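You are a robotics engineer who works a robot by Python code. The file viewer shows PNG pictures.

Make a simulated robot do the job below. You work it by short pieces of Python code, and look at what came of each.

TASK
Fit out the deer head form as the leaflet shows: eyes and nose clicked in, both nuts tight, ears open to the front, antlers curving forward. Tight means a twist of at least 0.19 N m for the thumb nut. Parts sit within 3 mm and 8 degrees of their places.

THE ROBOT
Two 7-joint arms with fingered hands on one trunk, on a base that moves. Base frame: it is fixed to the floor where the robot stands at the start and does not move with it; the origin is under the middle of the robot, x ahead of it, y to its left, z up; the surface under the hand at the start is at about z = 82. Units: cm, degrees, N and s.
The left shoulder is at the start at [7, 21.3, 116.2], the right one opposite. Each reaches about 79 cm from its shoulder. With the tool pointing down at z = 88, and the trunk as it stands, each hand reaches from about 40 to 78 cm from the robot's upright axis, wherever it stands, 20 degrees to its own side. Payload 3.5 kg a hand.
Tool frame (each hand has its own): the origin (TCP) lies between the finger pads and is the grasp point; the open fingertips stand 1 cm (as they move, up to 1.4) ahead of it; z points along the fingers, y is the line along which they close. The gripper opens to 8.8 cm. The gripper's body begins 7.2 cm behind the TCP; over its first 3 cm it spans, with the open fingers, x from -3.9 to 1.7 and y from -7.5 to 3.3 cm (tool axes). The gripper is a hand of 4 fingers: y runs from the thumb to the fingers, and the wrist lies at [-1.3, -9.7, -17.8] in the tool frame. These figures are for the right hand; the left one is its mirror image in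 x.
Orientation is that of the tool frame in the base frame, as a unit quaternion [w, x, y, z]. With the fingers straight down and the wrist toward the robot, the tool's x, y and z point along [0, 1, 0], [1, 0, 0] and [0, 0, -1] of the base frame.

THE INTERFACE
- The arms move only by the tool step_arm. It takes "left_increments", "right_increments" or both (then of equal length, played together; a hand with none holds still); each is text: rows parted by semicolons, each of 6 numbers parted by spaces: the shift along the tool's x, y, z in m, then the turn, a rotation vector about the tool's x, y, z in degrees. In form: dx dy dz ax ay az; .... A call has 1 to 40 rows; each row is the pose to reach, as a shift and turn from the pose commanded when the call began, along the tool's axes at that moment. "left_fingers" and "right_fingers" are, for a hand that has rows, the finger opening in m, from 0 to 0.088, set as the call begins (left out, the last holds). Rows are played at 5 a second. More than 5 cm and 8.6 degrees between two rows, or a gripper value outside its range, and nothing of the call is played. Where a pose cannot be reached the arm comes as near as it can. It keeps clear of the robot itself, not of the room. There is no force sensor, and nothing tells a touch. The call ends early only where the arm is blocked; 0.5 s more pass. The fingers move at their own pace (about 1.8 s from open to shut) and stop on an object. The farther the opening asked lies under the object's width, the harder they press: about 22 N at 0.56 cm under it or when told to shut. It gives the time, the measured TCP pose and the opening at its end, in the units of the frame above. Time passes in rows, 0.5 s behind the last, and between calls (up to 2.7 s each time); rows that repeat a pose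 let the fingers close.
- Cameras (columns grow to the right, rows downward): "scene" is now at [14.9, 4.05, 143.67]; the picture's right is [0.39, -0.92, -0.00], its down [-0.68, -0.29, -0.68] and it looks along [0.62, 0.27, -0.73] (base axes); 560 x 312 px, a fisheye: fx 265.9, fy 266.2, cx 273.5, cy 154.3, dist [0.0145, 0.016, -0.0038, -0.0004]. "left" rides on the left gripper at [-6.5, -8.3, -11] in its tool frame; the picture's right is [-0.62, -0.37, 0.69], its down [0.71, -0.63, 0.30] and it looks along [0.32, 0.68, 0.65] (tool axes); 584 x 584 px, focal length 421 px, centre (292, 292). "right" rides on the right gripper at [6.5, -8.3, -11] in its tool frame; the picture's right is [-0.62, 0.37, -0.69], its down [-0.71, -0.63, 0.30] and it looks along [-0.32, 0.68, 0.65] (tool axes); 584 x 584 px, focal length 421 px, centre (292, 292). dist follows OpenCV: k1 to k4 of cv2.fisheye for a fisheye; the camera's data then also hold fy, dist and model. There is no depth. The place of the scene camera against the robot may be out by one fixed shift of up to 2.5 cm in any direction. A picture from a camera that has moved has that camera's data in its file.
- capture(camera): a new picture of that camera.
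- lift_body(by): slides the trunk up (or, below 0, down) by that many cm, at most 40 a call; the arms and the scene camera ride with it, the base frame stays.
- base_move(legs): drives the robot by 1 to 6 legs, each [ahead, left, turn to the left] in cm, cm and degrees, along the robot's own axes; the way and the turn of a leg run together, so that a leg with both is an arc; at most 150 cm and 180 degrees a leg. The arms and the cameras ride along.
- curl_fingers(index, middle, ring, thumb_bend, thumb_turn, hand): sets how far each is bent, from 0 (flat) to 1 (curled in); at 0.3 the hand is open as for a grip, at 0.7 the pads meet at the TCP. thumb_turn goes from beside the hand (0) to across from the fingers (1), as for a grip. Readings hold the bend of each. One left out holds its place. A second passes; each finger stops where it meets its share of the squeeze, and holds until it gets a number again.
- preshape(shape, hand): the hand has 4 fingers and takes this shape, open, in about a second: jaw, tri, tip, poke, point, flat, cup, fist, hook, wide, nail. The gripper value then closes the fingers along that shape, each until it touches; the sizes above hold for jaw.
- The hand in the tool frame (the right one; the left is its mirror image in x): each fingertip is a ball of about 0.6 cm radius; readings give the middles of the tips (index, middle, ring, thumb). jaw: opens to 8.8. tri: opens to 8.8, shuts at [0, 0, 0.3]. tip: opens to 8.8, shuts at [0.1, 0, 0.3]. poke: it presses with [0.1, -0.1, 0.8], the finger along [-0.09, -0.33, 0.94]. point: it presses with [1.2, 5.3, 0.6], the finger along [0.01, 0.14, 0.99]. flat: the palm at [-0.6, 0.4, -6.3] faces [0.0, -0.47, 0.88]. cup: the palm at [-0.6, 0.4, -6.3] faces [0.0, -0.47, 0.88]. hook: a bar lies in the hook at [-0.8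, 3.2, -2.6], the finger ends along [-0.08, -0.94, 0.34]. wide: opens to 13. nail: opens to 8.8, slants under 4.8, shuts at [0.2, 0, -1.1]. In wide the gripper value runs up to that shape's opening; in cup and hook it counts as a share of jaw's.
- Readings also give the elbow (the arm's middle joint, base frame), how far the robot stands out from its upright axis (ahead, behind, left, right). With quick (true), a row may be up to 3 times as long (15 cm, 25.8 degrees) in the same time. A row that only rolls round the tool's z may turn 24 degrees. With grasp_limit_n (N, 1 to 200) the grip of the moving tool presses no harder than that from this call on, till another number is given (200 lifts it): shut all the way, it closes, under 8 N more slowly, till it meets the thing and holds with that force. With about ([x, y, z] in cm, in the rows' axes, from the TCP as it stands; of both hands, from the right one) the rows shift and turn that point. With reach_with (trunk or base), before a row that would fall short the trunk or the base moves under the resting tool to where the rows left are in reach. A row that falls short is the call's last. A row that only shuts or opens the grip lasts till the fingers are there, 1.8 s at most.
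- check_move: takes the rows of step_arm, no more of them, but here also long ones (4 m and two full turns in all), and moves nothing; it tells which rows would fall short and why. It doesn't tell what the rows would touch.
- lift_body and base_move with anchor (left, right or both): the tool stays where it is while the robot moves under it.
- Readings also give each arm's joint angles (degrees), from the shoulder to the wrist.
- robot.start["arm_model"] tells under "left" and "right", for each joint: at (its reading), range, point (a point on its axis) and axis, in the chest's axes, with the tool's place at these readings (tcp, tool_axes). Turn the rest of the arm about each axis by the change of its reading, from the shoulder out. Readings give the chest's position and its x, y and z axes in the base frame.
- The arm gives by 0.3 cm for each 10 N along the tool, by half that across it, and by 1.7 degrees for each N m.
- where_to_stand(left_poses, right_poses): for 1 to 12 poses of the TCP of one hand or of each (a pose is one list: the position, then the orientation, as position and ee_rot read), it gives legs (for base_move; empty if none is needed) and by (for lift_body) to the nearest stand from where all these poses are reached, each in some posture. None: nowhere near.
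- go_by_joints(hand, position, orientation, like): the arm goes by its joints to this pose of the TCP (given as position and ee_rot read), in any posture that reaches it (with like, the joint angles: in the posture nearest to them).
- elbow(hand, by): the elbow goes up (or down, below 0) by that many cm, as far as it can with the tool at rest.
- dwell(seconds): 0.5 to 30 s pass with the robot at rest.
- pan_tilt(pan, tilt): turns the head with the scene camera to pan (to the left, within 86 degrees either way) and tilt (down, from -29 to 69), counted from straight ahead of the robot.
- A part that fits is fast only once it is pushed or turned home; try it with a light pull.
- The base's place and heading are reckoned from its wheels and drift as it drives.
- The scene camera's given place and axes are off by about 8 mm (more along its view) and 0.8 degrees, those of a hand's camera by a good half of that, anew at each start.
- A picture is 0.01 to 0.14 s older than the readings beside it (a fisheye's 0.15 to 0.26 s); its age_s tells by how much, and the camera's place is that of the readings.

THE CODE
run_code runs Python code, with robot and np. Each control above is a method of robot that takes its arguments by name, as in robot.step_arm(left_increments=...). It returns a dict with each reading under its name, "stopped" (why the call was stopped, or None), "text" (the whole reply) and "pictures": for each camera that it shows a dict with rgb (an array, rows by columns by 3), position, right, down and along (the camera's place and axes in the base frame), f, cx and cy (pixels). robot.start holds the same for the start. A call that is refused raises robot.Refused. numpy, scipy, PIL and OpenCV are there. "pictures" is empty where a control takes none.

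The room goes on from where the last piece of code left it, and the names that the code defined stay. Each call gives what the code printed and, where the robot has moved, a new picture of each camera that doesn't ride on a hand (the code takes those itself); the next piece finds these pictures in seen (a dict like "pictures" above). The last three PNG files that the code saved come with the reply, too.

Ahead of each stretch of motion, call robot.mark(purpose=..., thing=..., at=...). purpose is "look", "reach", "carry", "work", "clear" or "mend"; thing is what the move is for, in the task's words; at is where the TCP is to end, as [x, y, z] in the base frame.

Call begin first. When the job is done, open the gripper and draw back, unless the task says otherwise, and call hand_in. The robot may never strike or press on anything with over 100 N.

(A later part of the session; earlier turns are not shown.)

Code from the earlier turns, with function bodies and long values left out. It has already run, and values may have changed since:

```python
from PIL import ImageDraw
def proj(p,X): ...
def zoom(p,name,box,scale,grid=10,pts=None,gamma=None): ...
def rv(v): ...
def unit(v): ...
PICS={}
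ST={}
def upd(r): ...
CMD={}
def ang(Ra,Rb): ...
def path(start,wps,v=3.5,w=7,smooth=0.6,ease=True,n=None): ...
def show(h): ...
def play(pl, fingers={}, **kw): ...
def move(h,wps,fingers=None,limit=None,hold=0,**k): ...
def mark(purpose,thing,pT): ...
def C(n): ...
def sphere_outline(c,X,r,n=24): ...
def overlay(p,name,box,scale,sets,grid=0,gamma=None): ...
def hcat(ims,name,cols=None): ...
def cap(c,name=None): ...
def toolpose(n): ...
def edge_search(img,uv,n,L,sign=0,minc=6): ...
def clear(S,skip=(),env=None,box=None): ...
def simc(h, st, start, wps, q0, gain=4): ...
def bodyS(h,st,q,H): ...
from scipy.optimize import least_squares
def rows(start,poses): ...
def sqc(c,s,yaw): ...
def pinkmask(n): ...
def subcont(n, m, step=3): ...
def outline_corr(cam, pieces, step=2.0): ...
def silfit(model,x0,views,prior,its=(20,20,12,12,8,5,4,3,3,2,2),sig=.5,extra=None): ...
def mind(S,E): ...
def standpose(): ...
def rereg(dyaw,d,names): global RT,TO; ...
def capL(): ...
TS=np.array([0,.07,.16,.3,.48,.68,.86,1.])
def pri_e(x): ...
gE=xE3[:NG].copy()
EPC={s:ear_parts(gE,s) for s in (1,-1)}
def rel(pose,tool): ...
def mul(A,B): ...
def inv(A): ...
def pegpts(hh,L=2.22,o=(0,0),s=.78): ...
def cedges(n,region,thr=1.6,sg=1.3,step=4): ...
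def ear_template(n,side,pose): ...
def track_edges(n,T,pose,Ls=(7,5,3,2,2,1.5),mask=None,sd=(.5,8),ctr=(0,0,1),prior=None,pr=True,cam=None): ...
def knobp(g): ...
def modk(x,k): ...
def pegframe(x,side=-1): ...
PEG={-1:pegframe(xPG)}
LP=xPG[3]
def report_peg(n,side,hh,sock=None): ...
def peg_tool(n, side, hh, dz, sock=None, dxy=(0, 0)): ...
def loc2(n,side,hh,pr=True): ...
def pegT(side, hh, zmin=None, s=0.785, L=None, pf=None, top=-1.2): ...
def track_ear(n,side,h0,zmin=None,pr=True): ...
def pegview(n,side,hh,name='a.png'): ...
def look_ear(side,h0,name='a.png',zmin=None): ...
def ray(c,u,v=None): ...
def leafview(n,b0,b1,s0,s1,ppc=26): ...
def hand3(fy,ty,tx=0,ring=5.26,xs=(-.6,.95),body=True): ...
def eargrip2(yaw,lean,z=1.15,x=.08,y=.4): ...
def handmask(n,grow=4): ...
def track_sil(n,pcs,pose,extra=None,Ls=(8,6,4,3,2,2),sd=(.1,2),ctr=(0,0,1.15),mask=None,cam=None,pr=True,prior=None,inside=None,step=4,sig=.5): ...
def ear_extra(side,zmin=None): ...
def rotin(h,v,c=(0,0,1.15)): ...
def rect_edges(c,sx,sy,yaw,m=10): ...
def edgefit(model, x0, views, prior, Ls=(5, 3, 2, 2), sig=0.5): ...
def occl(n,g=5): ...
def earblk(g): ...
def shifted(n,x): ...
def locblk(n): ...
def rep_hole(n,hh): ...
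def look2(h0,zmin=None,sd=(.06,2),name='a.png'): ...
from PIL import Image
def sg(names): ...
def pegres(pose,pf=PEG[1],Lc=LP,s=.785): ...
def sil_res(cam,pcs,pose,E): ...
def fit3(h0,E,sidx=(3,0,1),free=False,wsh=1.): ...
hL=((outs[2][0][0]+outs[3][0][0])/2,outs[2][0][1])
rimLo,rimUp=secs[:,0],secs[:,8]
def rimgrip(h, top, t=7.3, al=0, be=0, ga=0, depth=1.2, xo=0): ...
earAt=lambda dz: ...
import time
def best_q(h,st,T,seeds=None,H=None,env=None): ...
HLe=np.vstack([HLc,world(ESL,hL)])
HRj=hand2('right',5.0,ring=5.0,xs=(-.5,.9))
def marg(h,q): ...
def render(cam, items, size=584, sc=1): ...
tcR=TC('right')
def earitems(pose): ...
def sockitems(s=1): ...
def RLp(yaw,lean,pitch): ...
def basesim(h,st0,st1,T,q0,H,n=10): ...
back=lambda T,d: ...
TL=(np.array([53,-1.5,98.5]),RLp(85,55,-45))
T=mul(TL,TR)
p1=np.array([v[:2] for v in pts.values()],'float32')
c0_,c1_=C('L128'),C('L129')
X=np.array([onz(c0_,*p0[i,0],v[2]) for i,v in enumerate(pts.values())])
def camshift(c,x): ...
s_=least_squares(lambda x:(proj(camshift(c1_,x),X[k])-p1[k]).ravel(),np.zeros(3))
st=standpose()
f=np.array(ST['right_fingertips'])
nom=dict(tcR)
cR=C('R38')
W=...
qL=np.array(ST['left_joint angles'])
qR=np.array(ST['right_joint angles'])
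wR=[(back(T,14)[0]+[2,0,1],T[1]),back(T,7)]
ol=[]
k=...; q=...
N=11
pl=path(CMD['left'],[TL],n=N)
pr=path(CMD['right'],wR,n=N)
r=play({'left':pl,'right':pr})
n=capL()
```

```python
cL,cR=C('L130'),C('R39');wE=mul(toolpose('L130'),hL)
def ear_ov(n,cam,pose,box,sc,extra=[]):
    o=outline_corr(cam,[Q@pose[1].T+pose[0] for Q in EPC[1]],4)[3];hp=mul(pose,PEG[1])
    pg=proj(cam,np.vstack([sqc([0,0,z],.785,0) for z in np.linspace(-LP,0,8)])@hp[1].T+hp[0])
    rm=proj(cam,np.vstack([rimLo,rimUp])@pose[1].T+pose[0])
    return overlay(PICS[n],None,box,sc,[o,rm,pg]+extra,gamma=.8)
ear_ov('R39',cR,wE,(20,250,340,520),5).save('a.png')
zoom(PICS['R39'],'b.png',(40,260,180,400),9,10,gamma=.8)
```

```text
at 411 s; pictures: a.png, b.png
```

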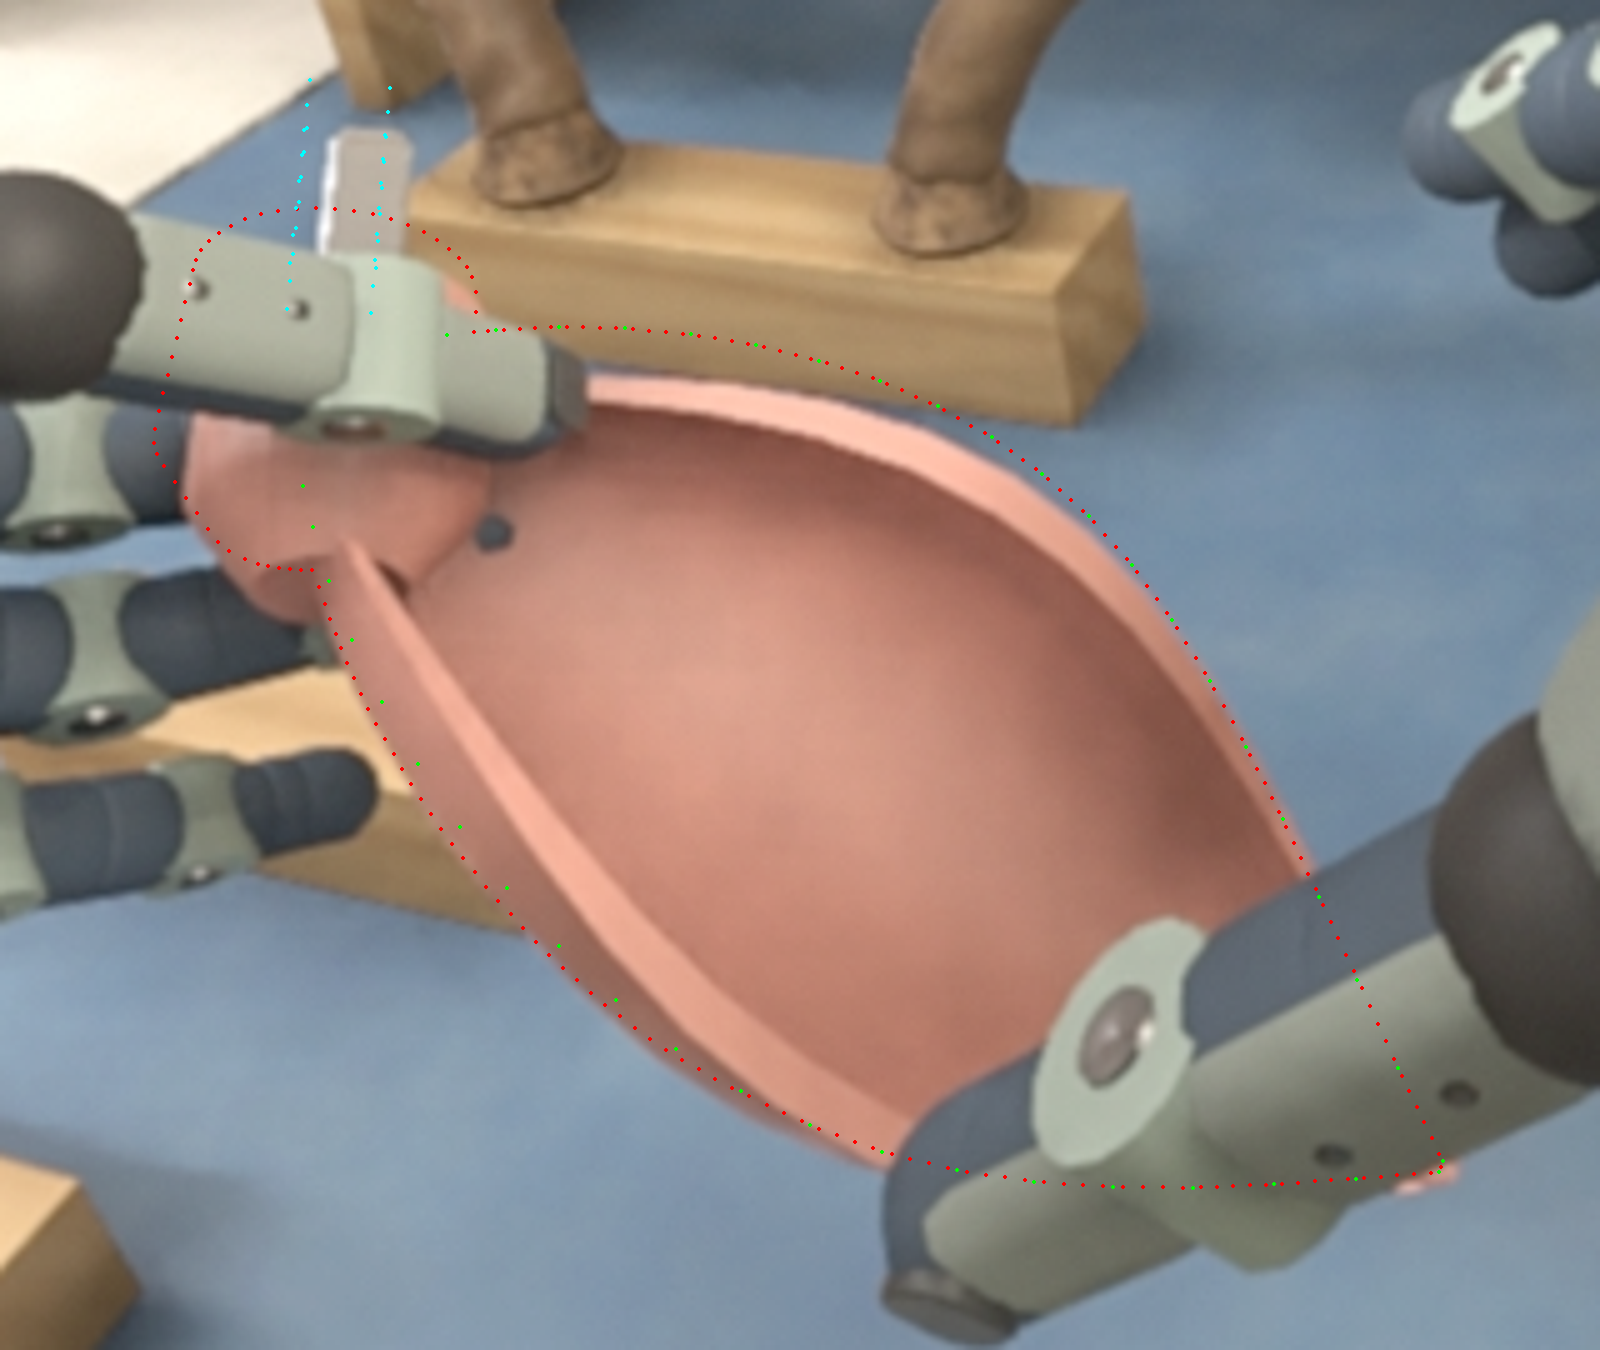

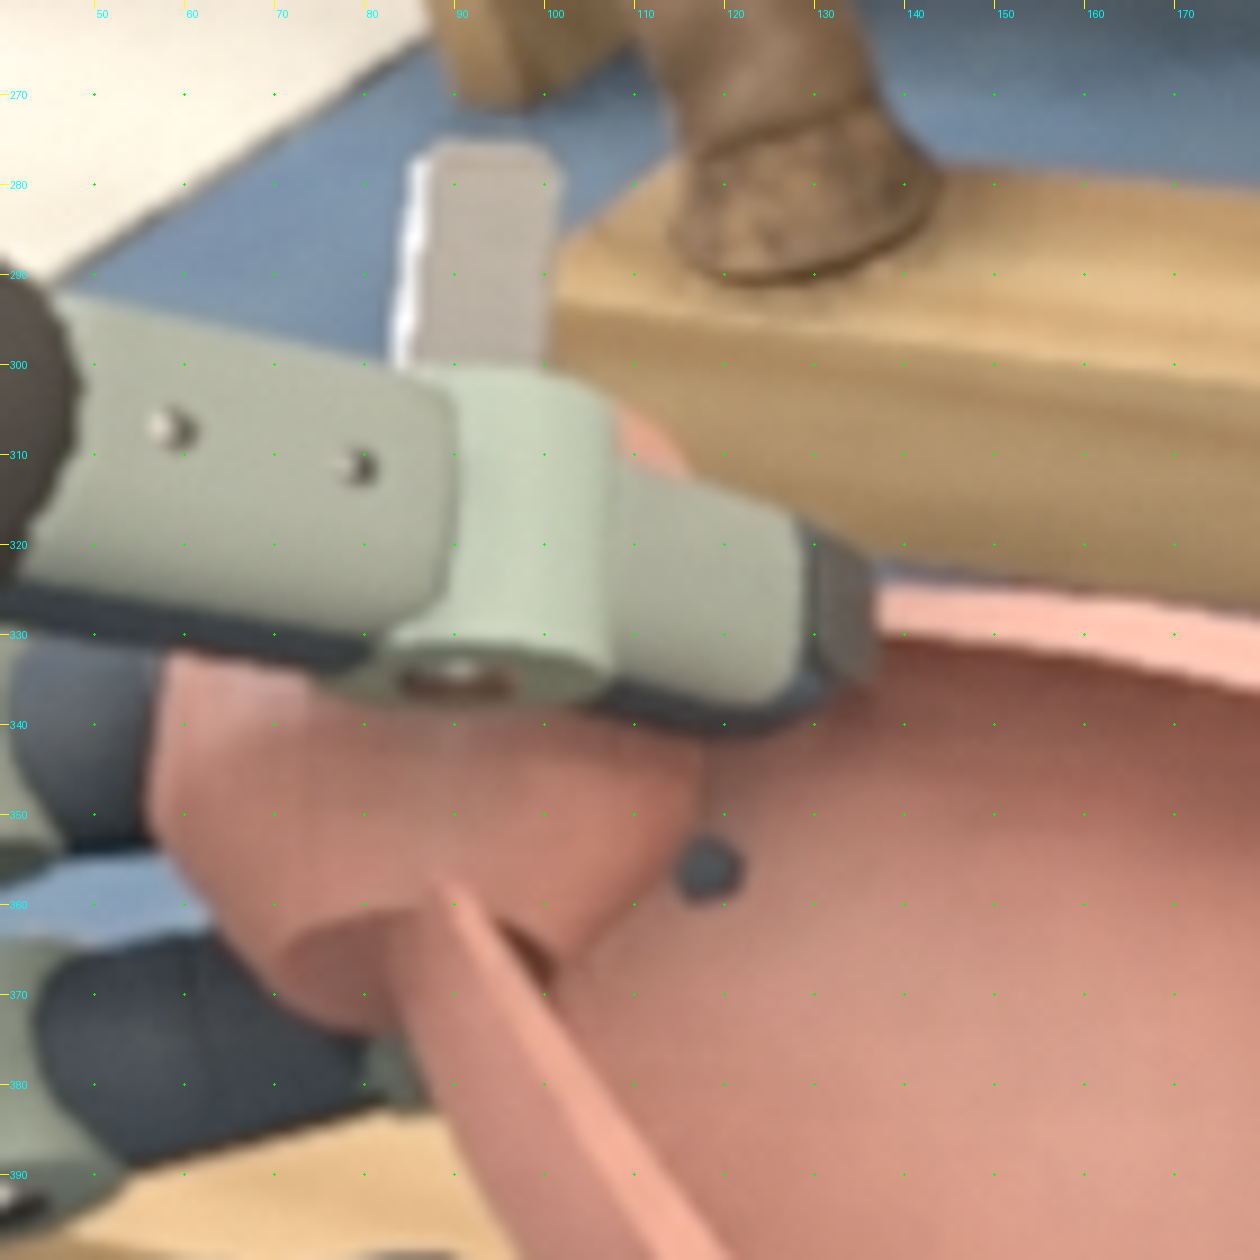

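```python
zoom(PICS['L130'],'a.png',(205,370,395,550),7,10,gamma=.8)
ear_ov('L130',cL,wE,(190,260,400,550),4.5).save('b.png')
print(TS)
```

```text
[0.   0.07 0.16 0.3  0.48 0.68 0.86 1.  ]
at 411 s; pictures: a.png, b.png
```

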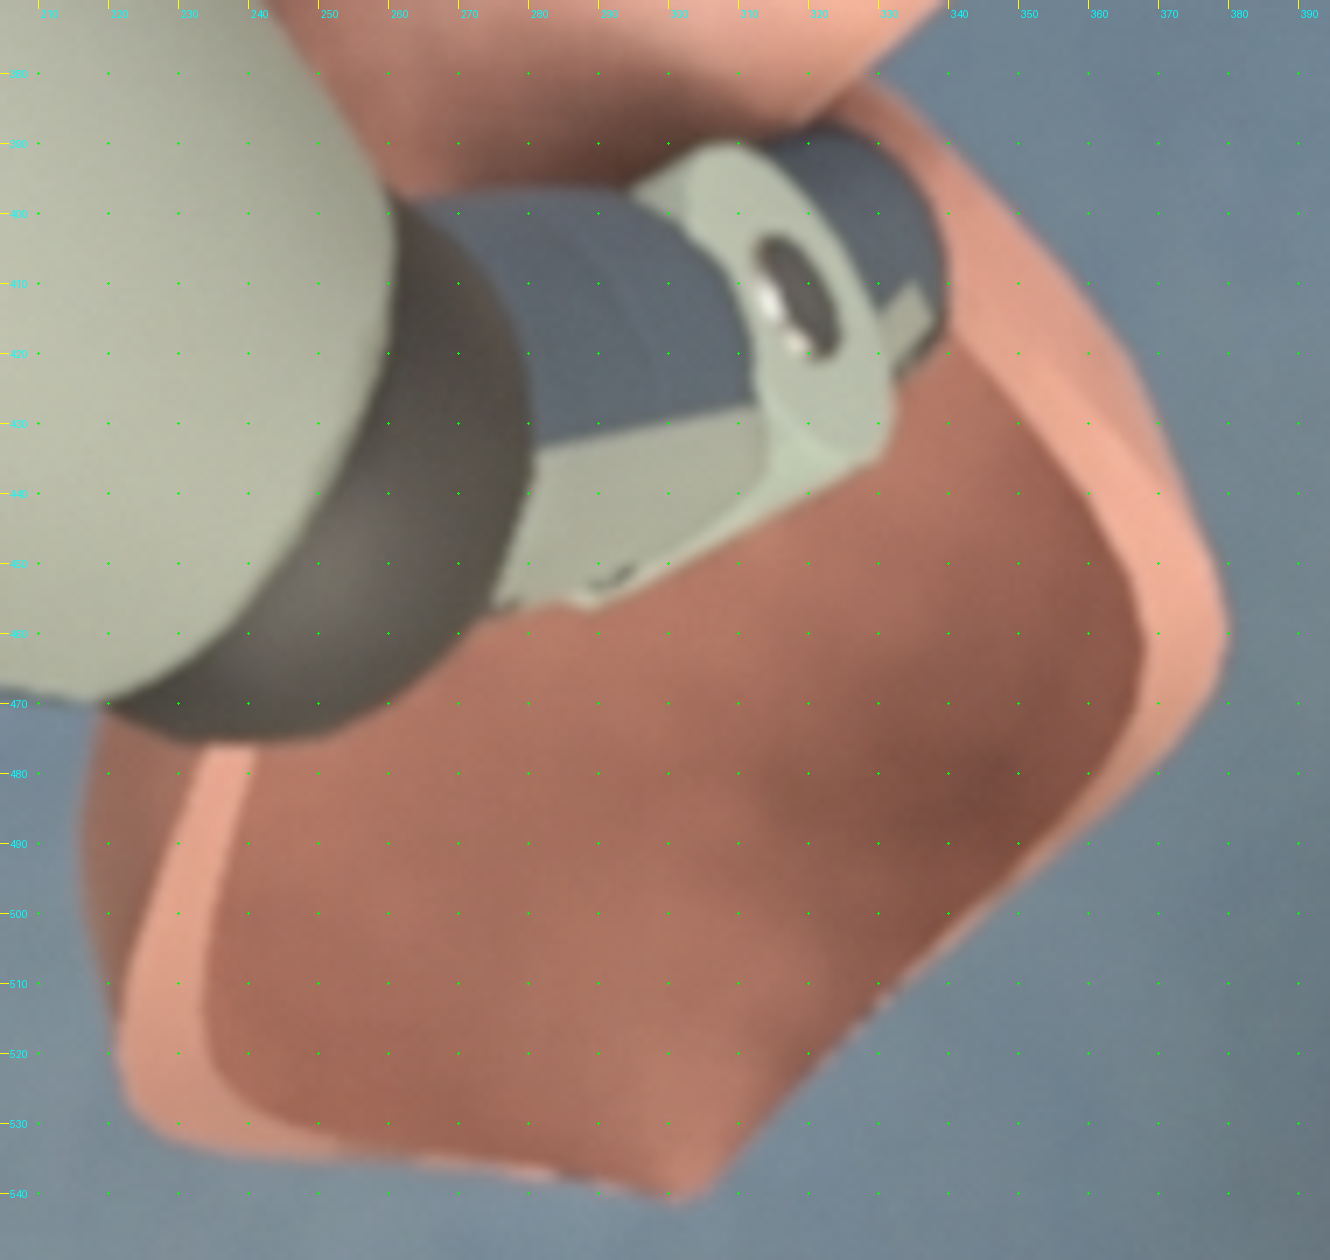

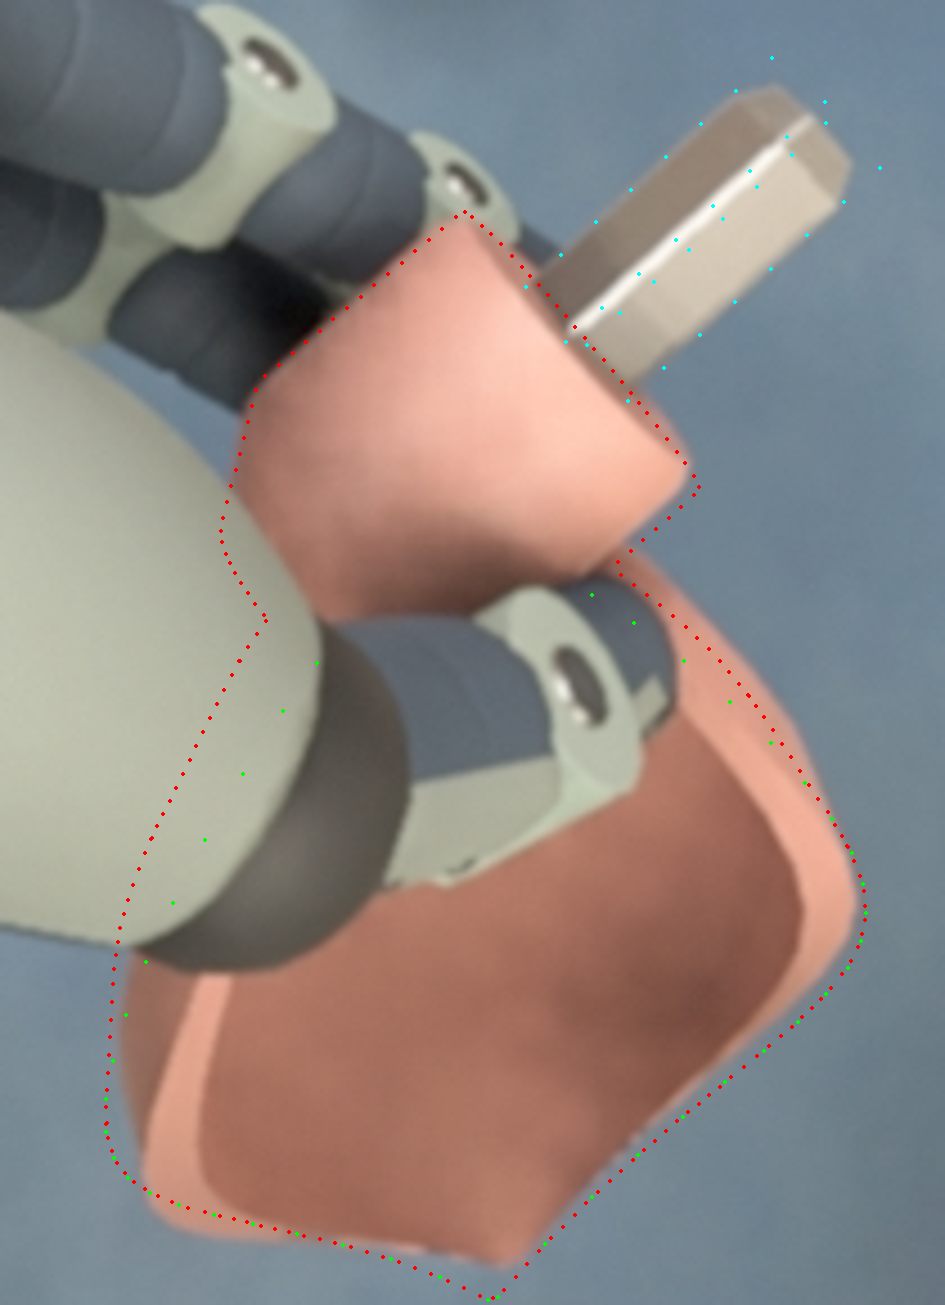

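```python
z2=lambda P,o=(20,250),s=5:np.array(P,float)/s+o-np.array([.5,.5])
upL=np.array([(234,476),(230,487),(226,498),(223,509),(221.3,518),(222.5,526),(227,531.5),(235,534),(250,534.8),(265,535.8),(284,538.3),(302,541.5)],float)
loL=np.array([(341,408),(352,419),(362,430),(370,440),(376,449),(380,459),(379,467),(374,474),(365,483.5),(350,496.5),(335,509),(320,523),(307,538)],float)
upR=z2([(345,545),(420,680),(500,810),(590,930),(690,1040),(800,1115),(885,1165)])
loR=z2([(590,372),(700,375),(800,390),(900,418),(1000,468),(1100,548),(1200,670),(1280,800),(1318,875)])
def rayd(c,uv): return unit(c['right']*(uv[0]-c['cx'])/c['f']+c['down']*(uv[1]-c['cy'])/c['f']+c['along'])
def tri2(c1,u1,c2,u2):
    d1,d2=rayd(c1,u1),rayd(c2,u2);t=np.linalg.lstsq(np.c_[d1,-d2],c2['position']-c1['position'],rcond=None)[0];A,B=c1['position']+t[0]*d1,c2['position']+t[1]*d2;return (A+B)/2,A-B
for nm,a,b in (('tip',(302.5,541),(311,485)),('peg tip',(370,288),(93.5,276)),('antler tip',(511,211),(110.5,209))):
    X,d=tri2(cL,a,cR,b);print(nm,X,d,'ear frame',wE[1].T@(X-wE[0]))
dense=lambda P:np.vstack([np.linspace(a,b,20,endpoint=False) for a,b in zip(P,P[1:])])
tR=toolpose('R39')
for nm,A,B in (('up',upL,upR),('lo',loL,loR)):
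    D=dense(A)
    for b in B:
        o=[tri2(cL,a,cR,b) for a in D];e=np.array([np.linalg.norm(x[1]) for x in o]);i=e.argmin();X=o[i][0]
        print(nm,b.round(),'i',i,'gap %.2f'%e[i],'ear',(wE[1].T@(X-wE[0])).round(2),'tool',(tR[1].T@(X-tR[0])).round(2))
```

```text
tip [ 53.12 -11.49  89.34] [ 0.08 -0.04  0.04] ear frame [ 2.74 12.36  8.53]
peg tip [55.18  1.13 99.94] [-0.01  0.01 -0.01] ear frame [ 0.25  0.05 -2.35]
antler tip [ 59.22   2.3  102.38] [ 0.13 -0.07  0.15] ear frame [-0.76  0.46 -7.08]
up [ 88. 358.] i 141 gap 0.00 ear [-3.47  0.48  5.01] tool [ 4.71 -2.46  5.5 ]
up [104. 386.] i 117 gap 0.00 ear [-2.64  1.14  5.71] tool [ 3.53 -2.77  5.84]
up [120. 412.] i 80 gap 0.00 ear [-1.51  1.89  6.29] tool [ 2.2  -2.95  6.46]
up [138. 436.] i 80 gap 0.12 ear [-0.68  2.79  6.95] tool [ 0.85 -3.1   6.74]
up [158. 458.] i 80 gap 0.13 ear [0.18 3.77 7.61] tool [-0.58 -3.21  7.01]
up [180. 472.] i 28 gap 0.00 ear [2.11 5.06 7.75] tool [-2.48 -2.8   8.3 ]
up [196. 482.] i 120 gap 0.01 ear [0.93 5.58 8.59] tool [-2.77 -3.16  6.83]
lo [138. 324.] i 222 gap 0.01 ear [-3.72  2.16  3.37] tool [ 4.23 -0.17  5.17]
lo [160. 324.] i 23 gap 0.00 ear [-0.61  3.52  1.11] tool [2.86 2.24 8.17]
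lo [180. 328.] i 48 gap 0.01 ear [-0.58  4.54  1.17] tool [2.01 2.72 7.84]
lo [200. 333.] i 73 gap 0.00 ear [-0.42  5.64  1.31] tool [1.01 3.16 7.59]
lo [220. 343.] i 136 gap 0.00 ear [-0.68  6.63  2.02] tool [0.02 3.09 6.84]
lo [240. 359.] i 143 gap 0.00 ear [0.17 7.98 2.42] tool [-1.58  3.39  7.06]
lo [260. 384.] i 55 gap 0.00 ear [ 3.64 10.44  2.02] tool [-4.81  4.76  9.5 ]
lo [276. 410.] i 186 gap 0.00 ear [ 1.63 10.36  4.7 ] tool [-5.09  2.59  6.98]
lo [283. 424.] i 16 gap 0.00 ear [ 8.39 13.89  2.78] tool [-9.86  5.58 12.47]
at 411 s; pictures: none, as the robot has not moved
```

```python
print('tip in tool',tR[1].T@(np.array([53.12,-11.49,89.34])-tR[0]))
cr=CMD['right'];tg=(cr[0]+cr[1]@[-.2,0,4.5],cr[1])
mark('mend','ear',tg[0]+tg[1][:,2]*3)
move('right',[tg],v=1.5);n=capL();cap('right','R40');print(n,ST['left_fingertips'])
hcat([zoom(PICS[n],None,(150,250,450,584),2.6,0,gamma=.8),zoom(PICS['R40'],None,(0,220,400,554),2.6,0,gamma=.8)],'a.png')
```

```text
tip in tool [-8.85  0.28  6.28]
right at [51.6  -7.86 97.  ] err [-0.27  0.02 -0.07] rot err [-0.16  0.27  0.32] open 8.69 q [87.4, 34.4, 46.1, 116.4, -39.7, 66.3, -37.4]
L131 [[-0.56, 2.02, 0.62], [1.02, 1.33, 0.55], [2.35, 5.26, -0.05], [0.36, -0.99, 0.04]]
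at 412 s; pictures: scene
```

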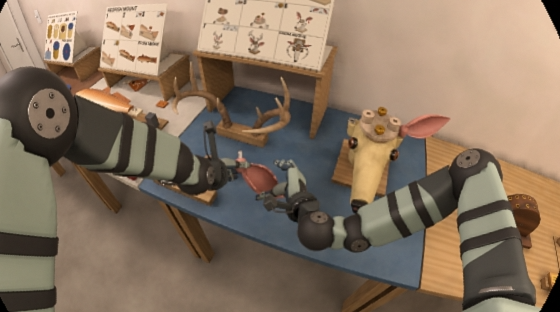

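```python
cL,cR2=C('L131'),C('R40');tR2=toolpose('R40');f=np.array(ST['right_fingertips'])@tR2[1].T+tR2[0]
A=overlay(PICS['L131'],None,(130,250,480,584),2.5,[np.vstack([sphere_outline(cL,x,.62,24) for x in f])],gamma=.8)
B=zoom(PICS['R40'],None,(0,220,400,554),2.5,20,gamma=.8)
hcat([A,B],'d.png');print([proj(cL,x) for x in f])
```

```text
[array([433.71, 505.17]), array([427.95, 509.42]), array([423.95, 522.63]), array([176.43, 596.69])]
at 412 s; pictures: d.png
```

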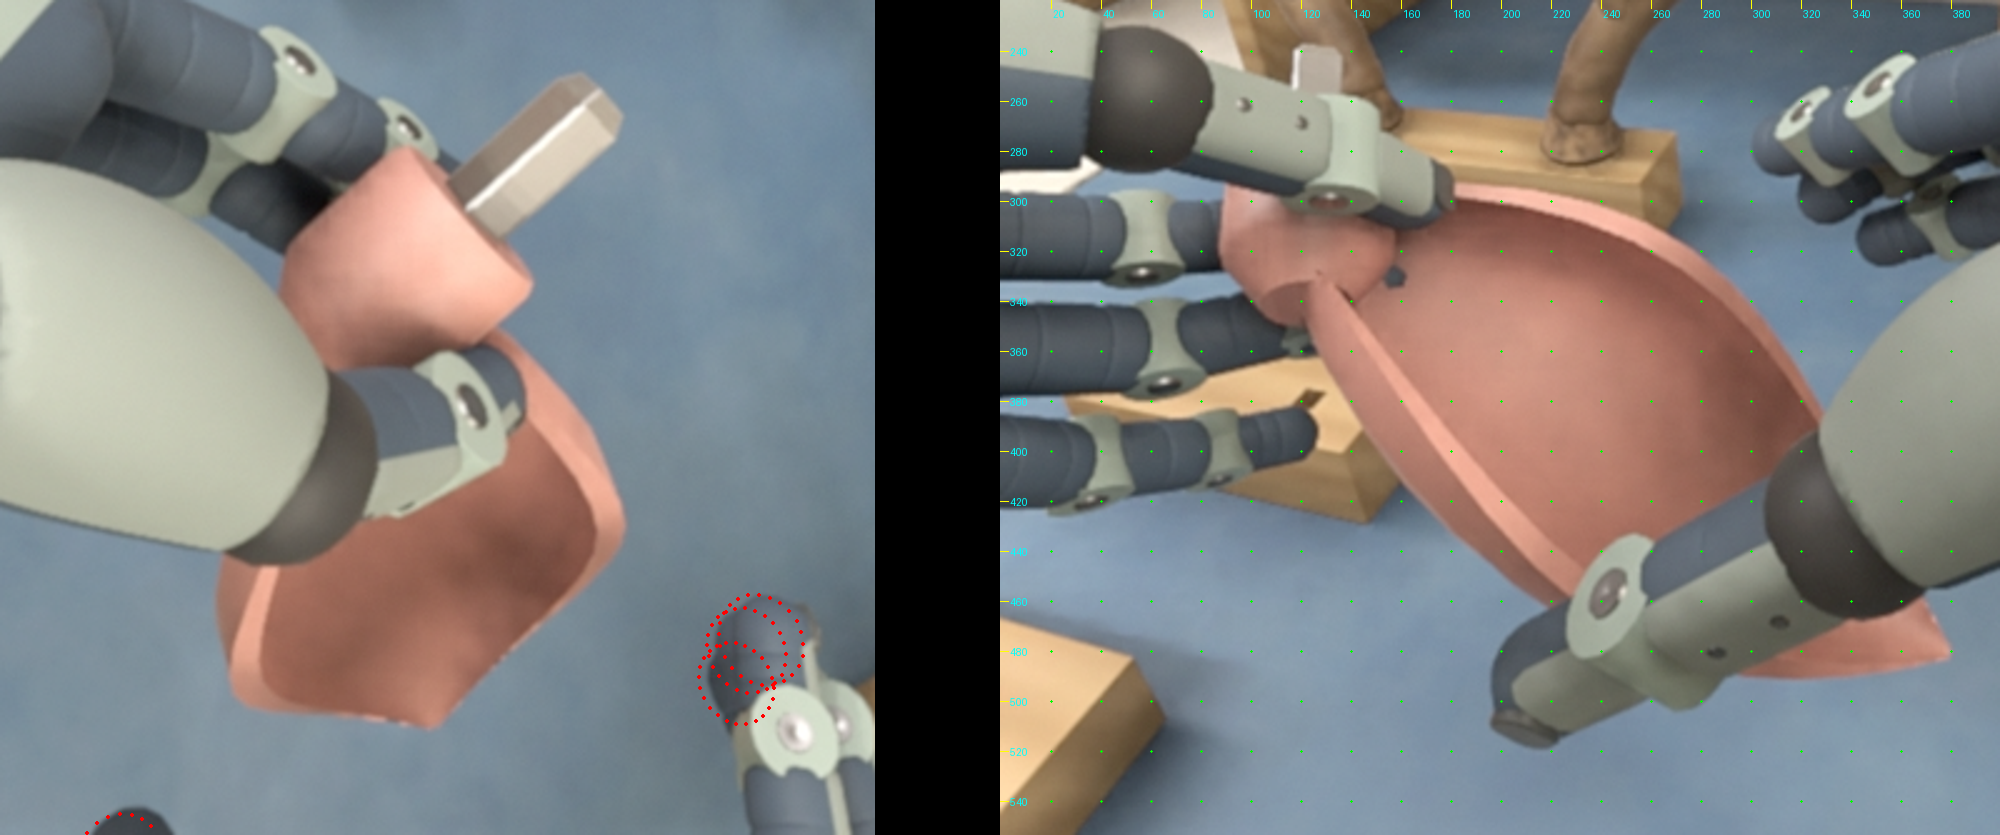

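```python
from scipy.interpolate import CubicSpline
def ear_parts2(g,nt=21,na=11):
    r0,r1,r2,h1,h2=g[:5];B=g[5:8];T=g[8:11];roll=g[11];w=np.r_[g[13:20],.08];d=np.r_[g[20:27],.08];fo=np.r_[0,g[27:33],0];so=np.r_[0,g[33:39],0]
    t=np.linspace(0,2*np.pi,24,endpoint=False);ring=lambda r,z:np.c_[r*np.cos(t),r*np.sin(t),0*t+z]
    knob=np.vstack([ring(r0,0),ring(r1,h1),ring(r2,h2)])
    u=unit(T-B);f=unit(np.array([1.,0,0])-u*u[0]);s=np.cross(f,u);f,s=np.cos(roll)*f+np.sin(roll)*s,np.cos(roll)*s-np.sin(roll)*f
    tt=np.linspace(0,1,nt)**1.25;arc=(g[12]+g[39]*(.5-tt))[:,None];ph=np.linspace(-1,1,na)*arc;W,D,FO,SO=CubicSpline(TS,np.c_[w,d,fo,so])(tt).T
    sec=(B+tt[:,None]*(T-B)+FO[:,None]*f+SO[:,None]*s)[:,None]+(W[:,None]*np.sin(ph))[...,None]*s+(D[:,None]*(np.cos(ph)-np.cos(arc))/(1-np.cos(arc)))[...,None]*f
    return [knob]+[sec[k:k+2].reshape(-1,3) for k in range(nt-1)],sec
def edgesin(n,excl,box,step=3):
    e=subcont(n,pinkmask(n),step);m=Image.new('L',(584,584));d=ImageDraw.Draw(m)
    for P in excl: d.polygon(P,fill=255)
    mm=np.array(m)>0;e=e[~mm[e[:,1].round().astype(int),e[:,0].round().astype(int)]]
    return e[(e[:,0]>box[0])&(e[:,0]<box[2])&(e[:,1]>box[1])&(e[:,1]<box[3])]
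EL=edgesin('L131',[[(200,330),(236,355),(243,366),(262,393),(295,392),(308,384),(324,384),(343,405),(343,425),(320,455),(260,485),(200,474)],[(305,313),(337,340),(330,350),(303,335)]],(200,300,390,560))
E39=edgesin('R39',[[(30,280),(140,300),(142,345),(50,336)],[(108,346),(128,346),(128,366),(108,366)],[(190,490),(200,468),(280,421),(330,420),(320,478),(290,495)]],(50,300,320,495))
E40=edgesin('R40',[[(60,230),(185,270),(185,315),(60,297)],[(148,320),(168,320),(168,340),(148,340)],[(205,480),(222,452),(325,387),(400,380),(390,455),(366,463),(305,486),(280,510)]],(80,280,390,500))
up40=np.array([(126,334),(140,354),(160,380),(180,407),(200,433),(224,458)],float)
hcat([overlay(PICS['L131'],None,(200,290,400,550),3,[EL,upL,loL]),overlay(PICS['R39'],None,(40,280,330,500),3,[E39,upR]),overlay(PICS['R40'],None,(70,270,400,510),4,[E40,up40],grid=10)],'d.png',2)
```

```text
at 412 s; pictures: none, as the robot has not moved
```

```python
import os
print(os.getcwd(), [(f,os.path.getsize(f),os.path.getmtime(f)) for f in ('a.png','b.png','c.png','d.png')])
hcat([overlay(PICS['L131'],None,(200,290,400,550),2.5,[EL,upL,loL]),overlay(PICS['R39'],None,(40,280,330,500),2.5,[E39,upR])],'e.png',2)
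overlay(PICS['R40'],'f.png',(70,270,400,510),4,[E40,up40],grid=10);
```

```text
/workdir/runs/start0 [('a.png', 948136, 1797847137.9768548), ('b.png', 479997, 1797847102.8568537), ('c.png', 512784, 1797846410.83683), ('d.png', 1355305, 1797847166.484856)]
at 412 s; pictures: e.png, f.png
```

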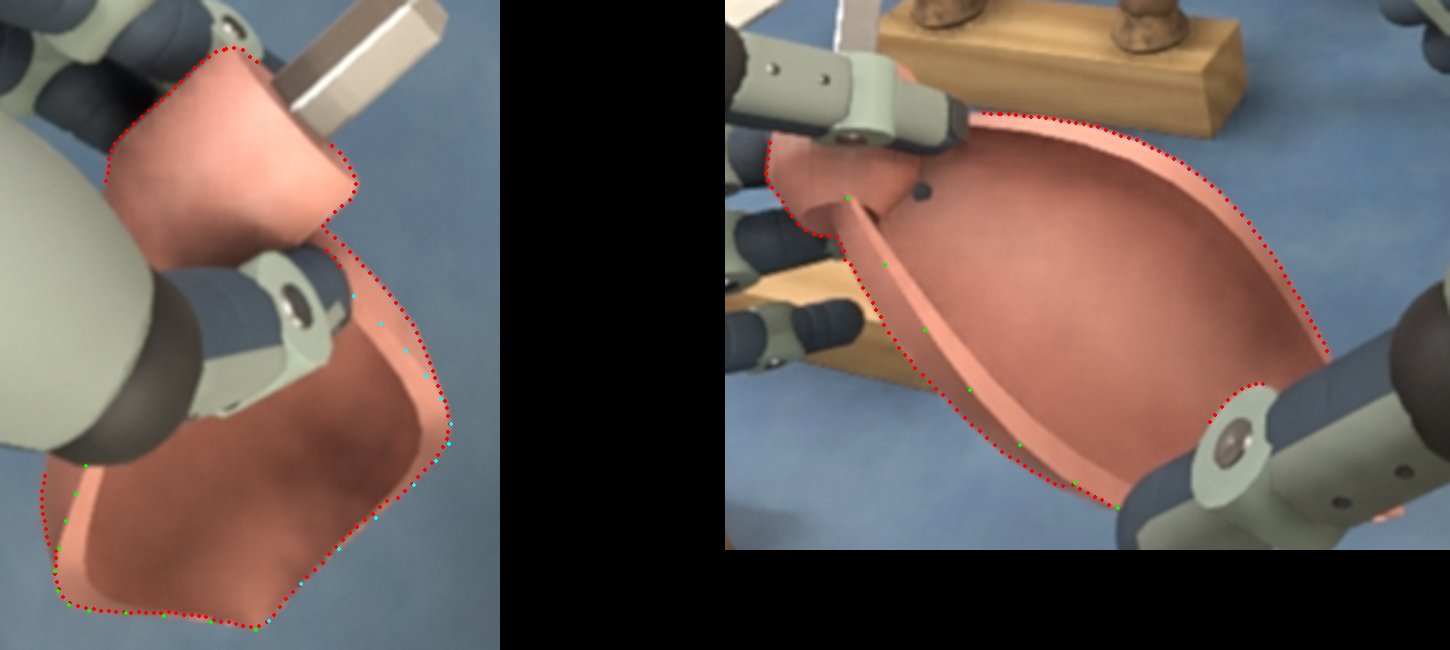

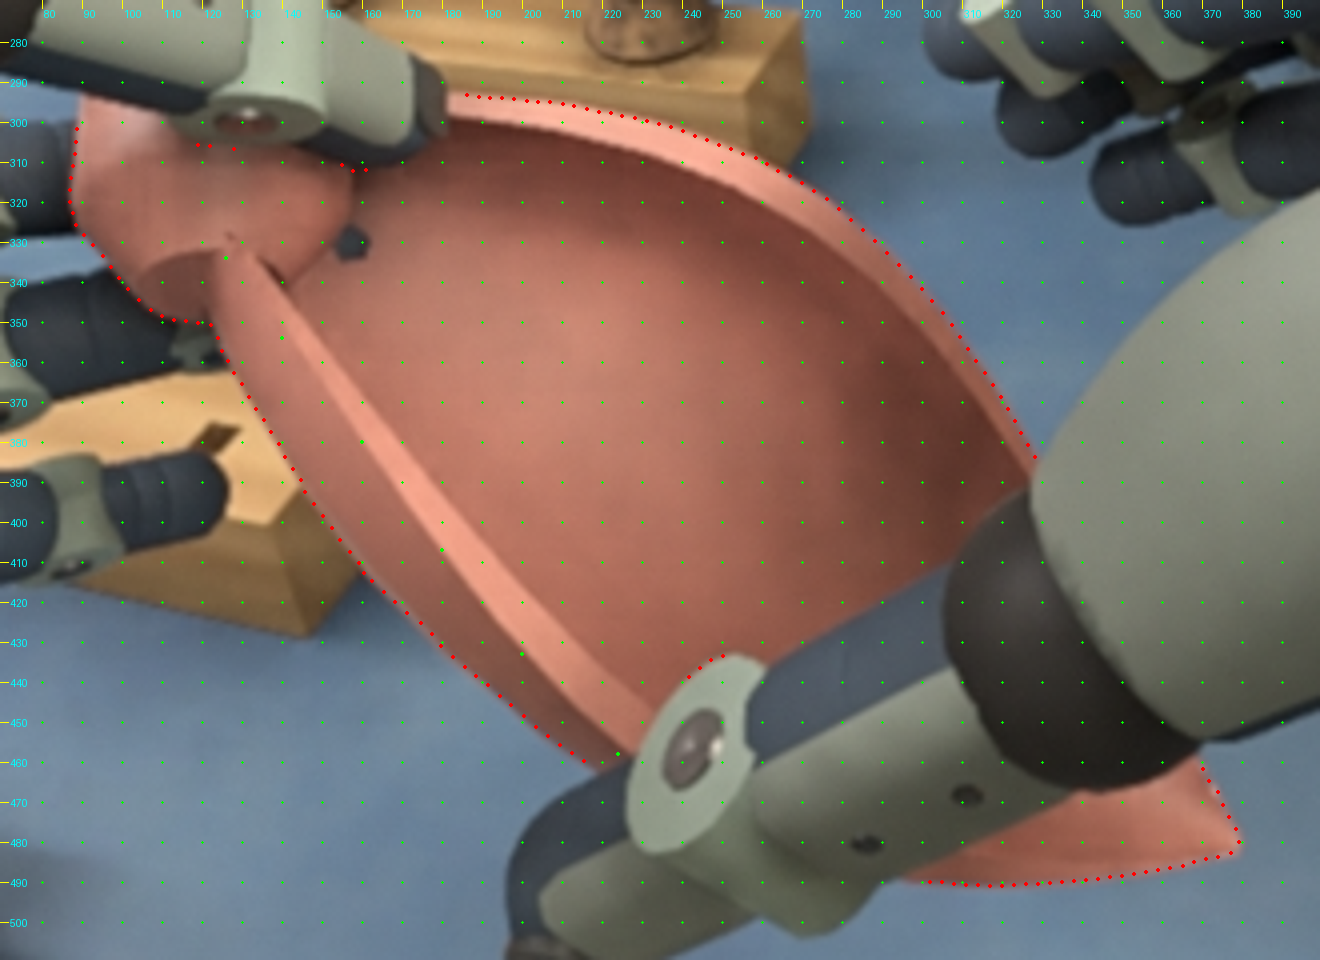

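```python
E39=E39[~((E39[:,0]>225)&(E39[:,0]<262)&(E39[:,1]>425)&(E39[:,1]<455))]
E40=E40[~((E40[:,0]>110)&(E40[:,0]<170)&(E40[:,1]<318))&~((E40[:,0]>235)&(E40[:,0]<260)&(E40[:,1]>425)&(E40[:,1]<445))]
EL=EL[~((EL[:,0]>322)&(EL[:,0]<340)&(EL[:,1]>385)&(EL[:,1]<400)&(EL[:,1]-385>(EL[:,0]-330)*1.0+2))]
hcat([zoom(PICS['L131'],None,(295,270,390,360),9,10,gamma=.8),zoom(PICS['R39'],None,(75,265,115,305),10,10,gamma=.8),zoom(PICS['R40'],None,(108,228,148,268),10,10,gamma=.8)],'g.png');
```

```text
at 412 s; pictures: none, as the robot has not moved
```

View /workdir/runs/start0/g.png

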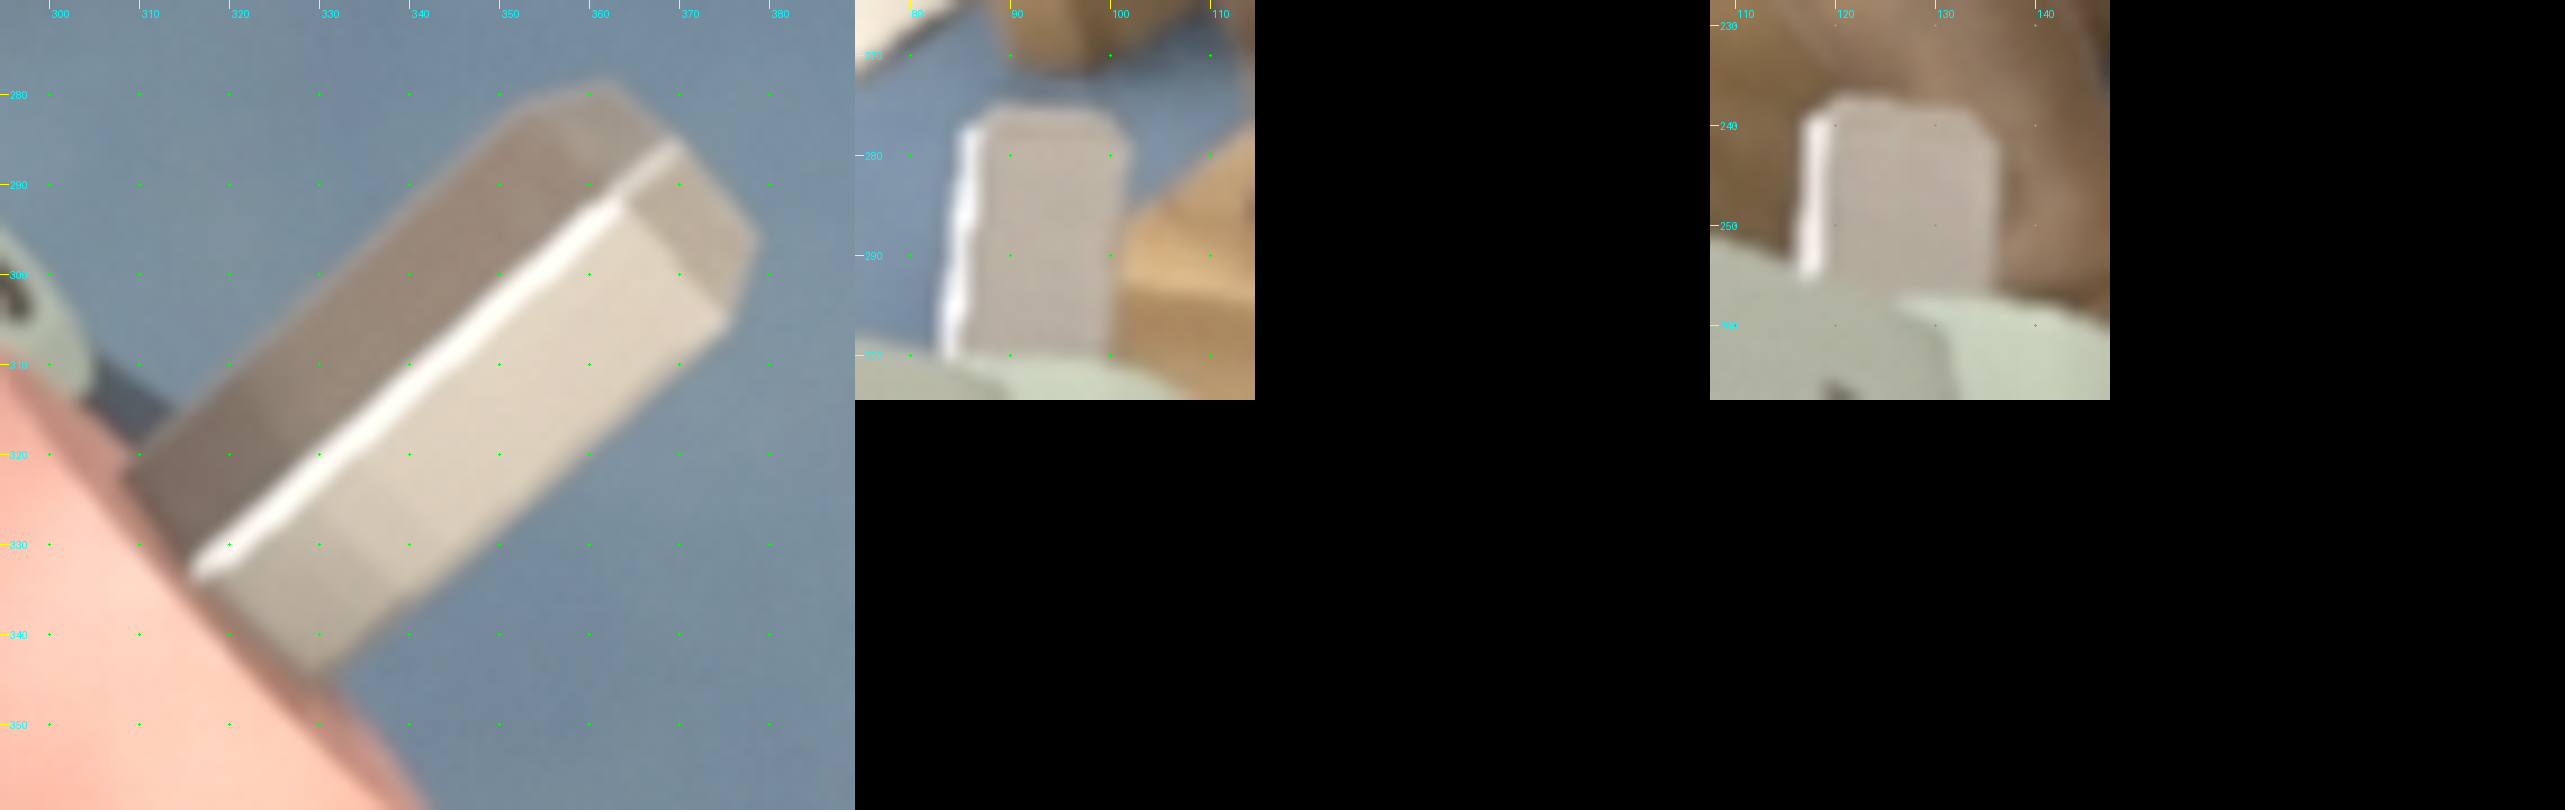

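```python
def octa(s,bv,z):
    h=s/2;return np.array([[sx*a,sy*b,z] for sx,sy in((1,1),(-1,1),(-1,-1),(1,-1)) for a,b in (((h,h-bv),(h-bv,h)) if sx*sy>0 else ((h-bv,h),(h,h-bv)))])
def pegmesh(p): s,bv,Lt,lc,st_=p;return np.vstack([octa(s,bv,0),octa(s,bv,-Lt+lc),octa(st_,bv*st_/s,-Lt)])
def refine(n,poly,step=3,L=1.5):
    P=[];N=[]
    for a,b in zip(poly,poly[1:]):
        a,b=np.array(a,float),np.array(b,float);m=max(int(np.linalg.norm(b-a)/step),1);t=unit(b-a)
        for k in range(m): P.append(a+(b-a)*(k+.5)/m);N.append([t[1],-t[0]])
    e,ok=edge_search(PICS[n]['rgb'].astype(float),np.array(P),np.array(N),L,0,2);return e[ok]
PL=refine('L131',[(316,314),(352.5,281),(362,278),(378.5,296),(375.5,305.5),(333,343)])
P39=refine('R39',[(83.3,298),(85,277.5),(88,275),(98.5,275.3),(102,279),(100,299)])
P40=refine('R40',[(116.3,253),(117,239.5),(120,237.2),(133,238.3),(136.3,242),(135.5,255)])
g0=np.r_[gE,.6];g0[12]=1.8
# express the old shape in the peg's frame
g0[5:8]=PEG[1][1].T@(gE[5:8]-PEG[1][0]);g0[8:11]=PEG[1][1].T@(gE[8:11]-PEG[1][0])
p0_=np.array([.785,.07,2.35,.3,.58])
sdg=np.r_[.03,.03,.06,.1,.1,[.3]*3,[.25]*3,.08,.2,[.15]*7,[.25]*7,[.15]*6,[.06]*6,.5];sdp=np.array([.008,.02,.15,.05,.05])
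wP=mul(wE,PEG[1]);views=[('L131',C('L131'),np.vstack([EL,PL]),upL,loL),('R39',C('R39'),np.vstack([E39,P39]),upR,None),('R40',C('R40'),np.vstack([E40,P40]),up40,None)]
def unpack(x):
    pose=(wP[0]+x[:3],rv(x[3:6])@wP[1]);return pose,g0+x[6:46],p0_+x[46:51]
def vpose(x,k):
    pose,g,p=unpack(x);d=x[51+6*k:57+6*k];c=views[k][1]['position'];Rr=rv(d[3:]);return (Rr@(pose[0]-c)+c+d[:3],Rr@pose[1]),g,p
def model(x,k):
    pose,g,p=vpose(x,k);return [Q@pose[1].T+pose[0] for Q in ear_parts2(g)[0]+[pegmesh(p)]]
def curve_d(P,Q):
    A,B=Q[:-1],Q[1:];e=B-A;t=np.clip(((P[:,None]-A)*e).sum(2)/(e*e).sum(1),0,1);d=P[:,None]-(A+t[...,None]*e);i=np.linalg.norm(d,axis=2).argmin(1);j=np.arange(len(P));ee=e[i]/np.linalg.norm(e[i],axis=1)[:,None]
    return d[j,i,0]*ee[:,1]-d[j,i,1]*ee[:,0]
def prior(x):
    r=[x[:3]/1,x[3:6]/6,x[6:46]/sdg,x[46:51]/sdp,(x[51:].reshape(3,6)/[.07,.07,.07,.12,.12,.12]).ravel()]
    for k,(n,cam,E,up,lo) in enumerate(views):
        pose,g,p=vpose(x,k);sec=ear_parts2(g)[1]@pose[1].T+pose[0]
        r.append(curve_d(up,proj(cam,sec[:,-1]))/1.)
        if lo is not None: r.append(curve_d(lo,proj(cam,sec[:,0]))/1.)
        if k==0:
            M=pegmesh(p)@pose[1].T+pose[0];uv=proj(cam,M);mids=(uv[0::2]+uv[1::2])/2;j=np.argmin([np.linalg.norm((M[2*i]+M[2*i+1])/2-cam['position']) for i in range(4)])
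            r+=[(mids[j]-[316,333.3])/.7,(mids[4+j]-[362.8,291.6])/.7,(mids[8+j]-[369.8,285.2])/.7]
    return np.concatenate(r)
t0=time.time();xF=silfit(model,np.zeros(69),[(v[1],v[2]) for v in views],prior,its=(14,10,7,5,4,3,2,2,1.5),sig=.6);print(silfit.info,time.time()-t0)
wF,gF,pF=unpack(xF);print(xF[:6],'\n',gF,'\n',pF,'\n',xF[51:].reshape(3,6))
ims=[]
for k,(box,sc) in enumerate((((200,270,400,550),3),((70,230,400,510),3.2))):
    k=k*2;n,cam=views[k][:2];pose,g,p=vpose(xF,k);sec=ear_parts2(g)[1]@pose[1].T+pose[0]
    ims.append(overlay(PICS[n],None,box,sc,[outline_corr(cam,model(xF,k),3)[3],proj(cam,np.vstack([sec[:,0],sec[:,-1]]))],gamma=.8))
W=Image.new('RGB',(1660,900));W.paste(ims[0],(0,0));W.paste(ims[1],(602,0));W.save('a.png')
```

```text
(478, 479, 0.17) 8.863669872283936
[-0.   -0.14 -0.4  -0.07 -1.52 -0.92] 
 [ 1.33  1.37  0.74  2.05  3.01 -0.98  0.48  2.09  2.15 11.48  8.99  0.01  1.62  1.23  1.88  2.54  3.22  3.42  2.73  1.51  1.37  1.75  2.49  2.87
  2.23  0.99  0.42 -0.23 -0.59 -0.77 -0.58 -0.14  0.14 -0.07 -0.06 -0.06 -0.04 -0.04 -0.05  1.06] 
 [0.8  0.01 2.41 0.3  0.6 ] 
 [[ 0.1   0.03  0.1   0.03 -0.02  0.08]
 [-0.   -0.01 -0.03 -0.04  0.01  0.02]
 [-0.1  -0.02 -0.07 -0.06  0.03 -0.04]]
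at 412 s; pictures: a.png
```

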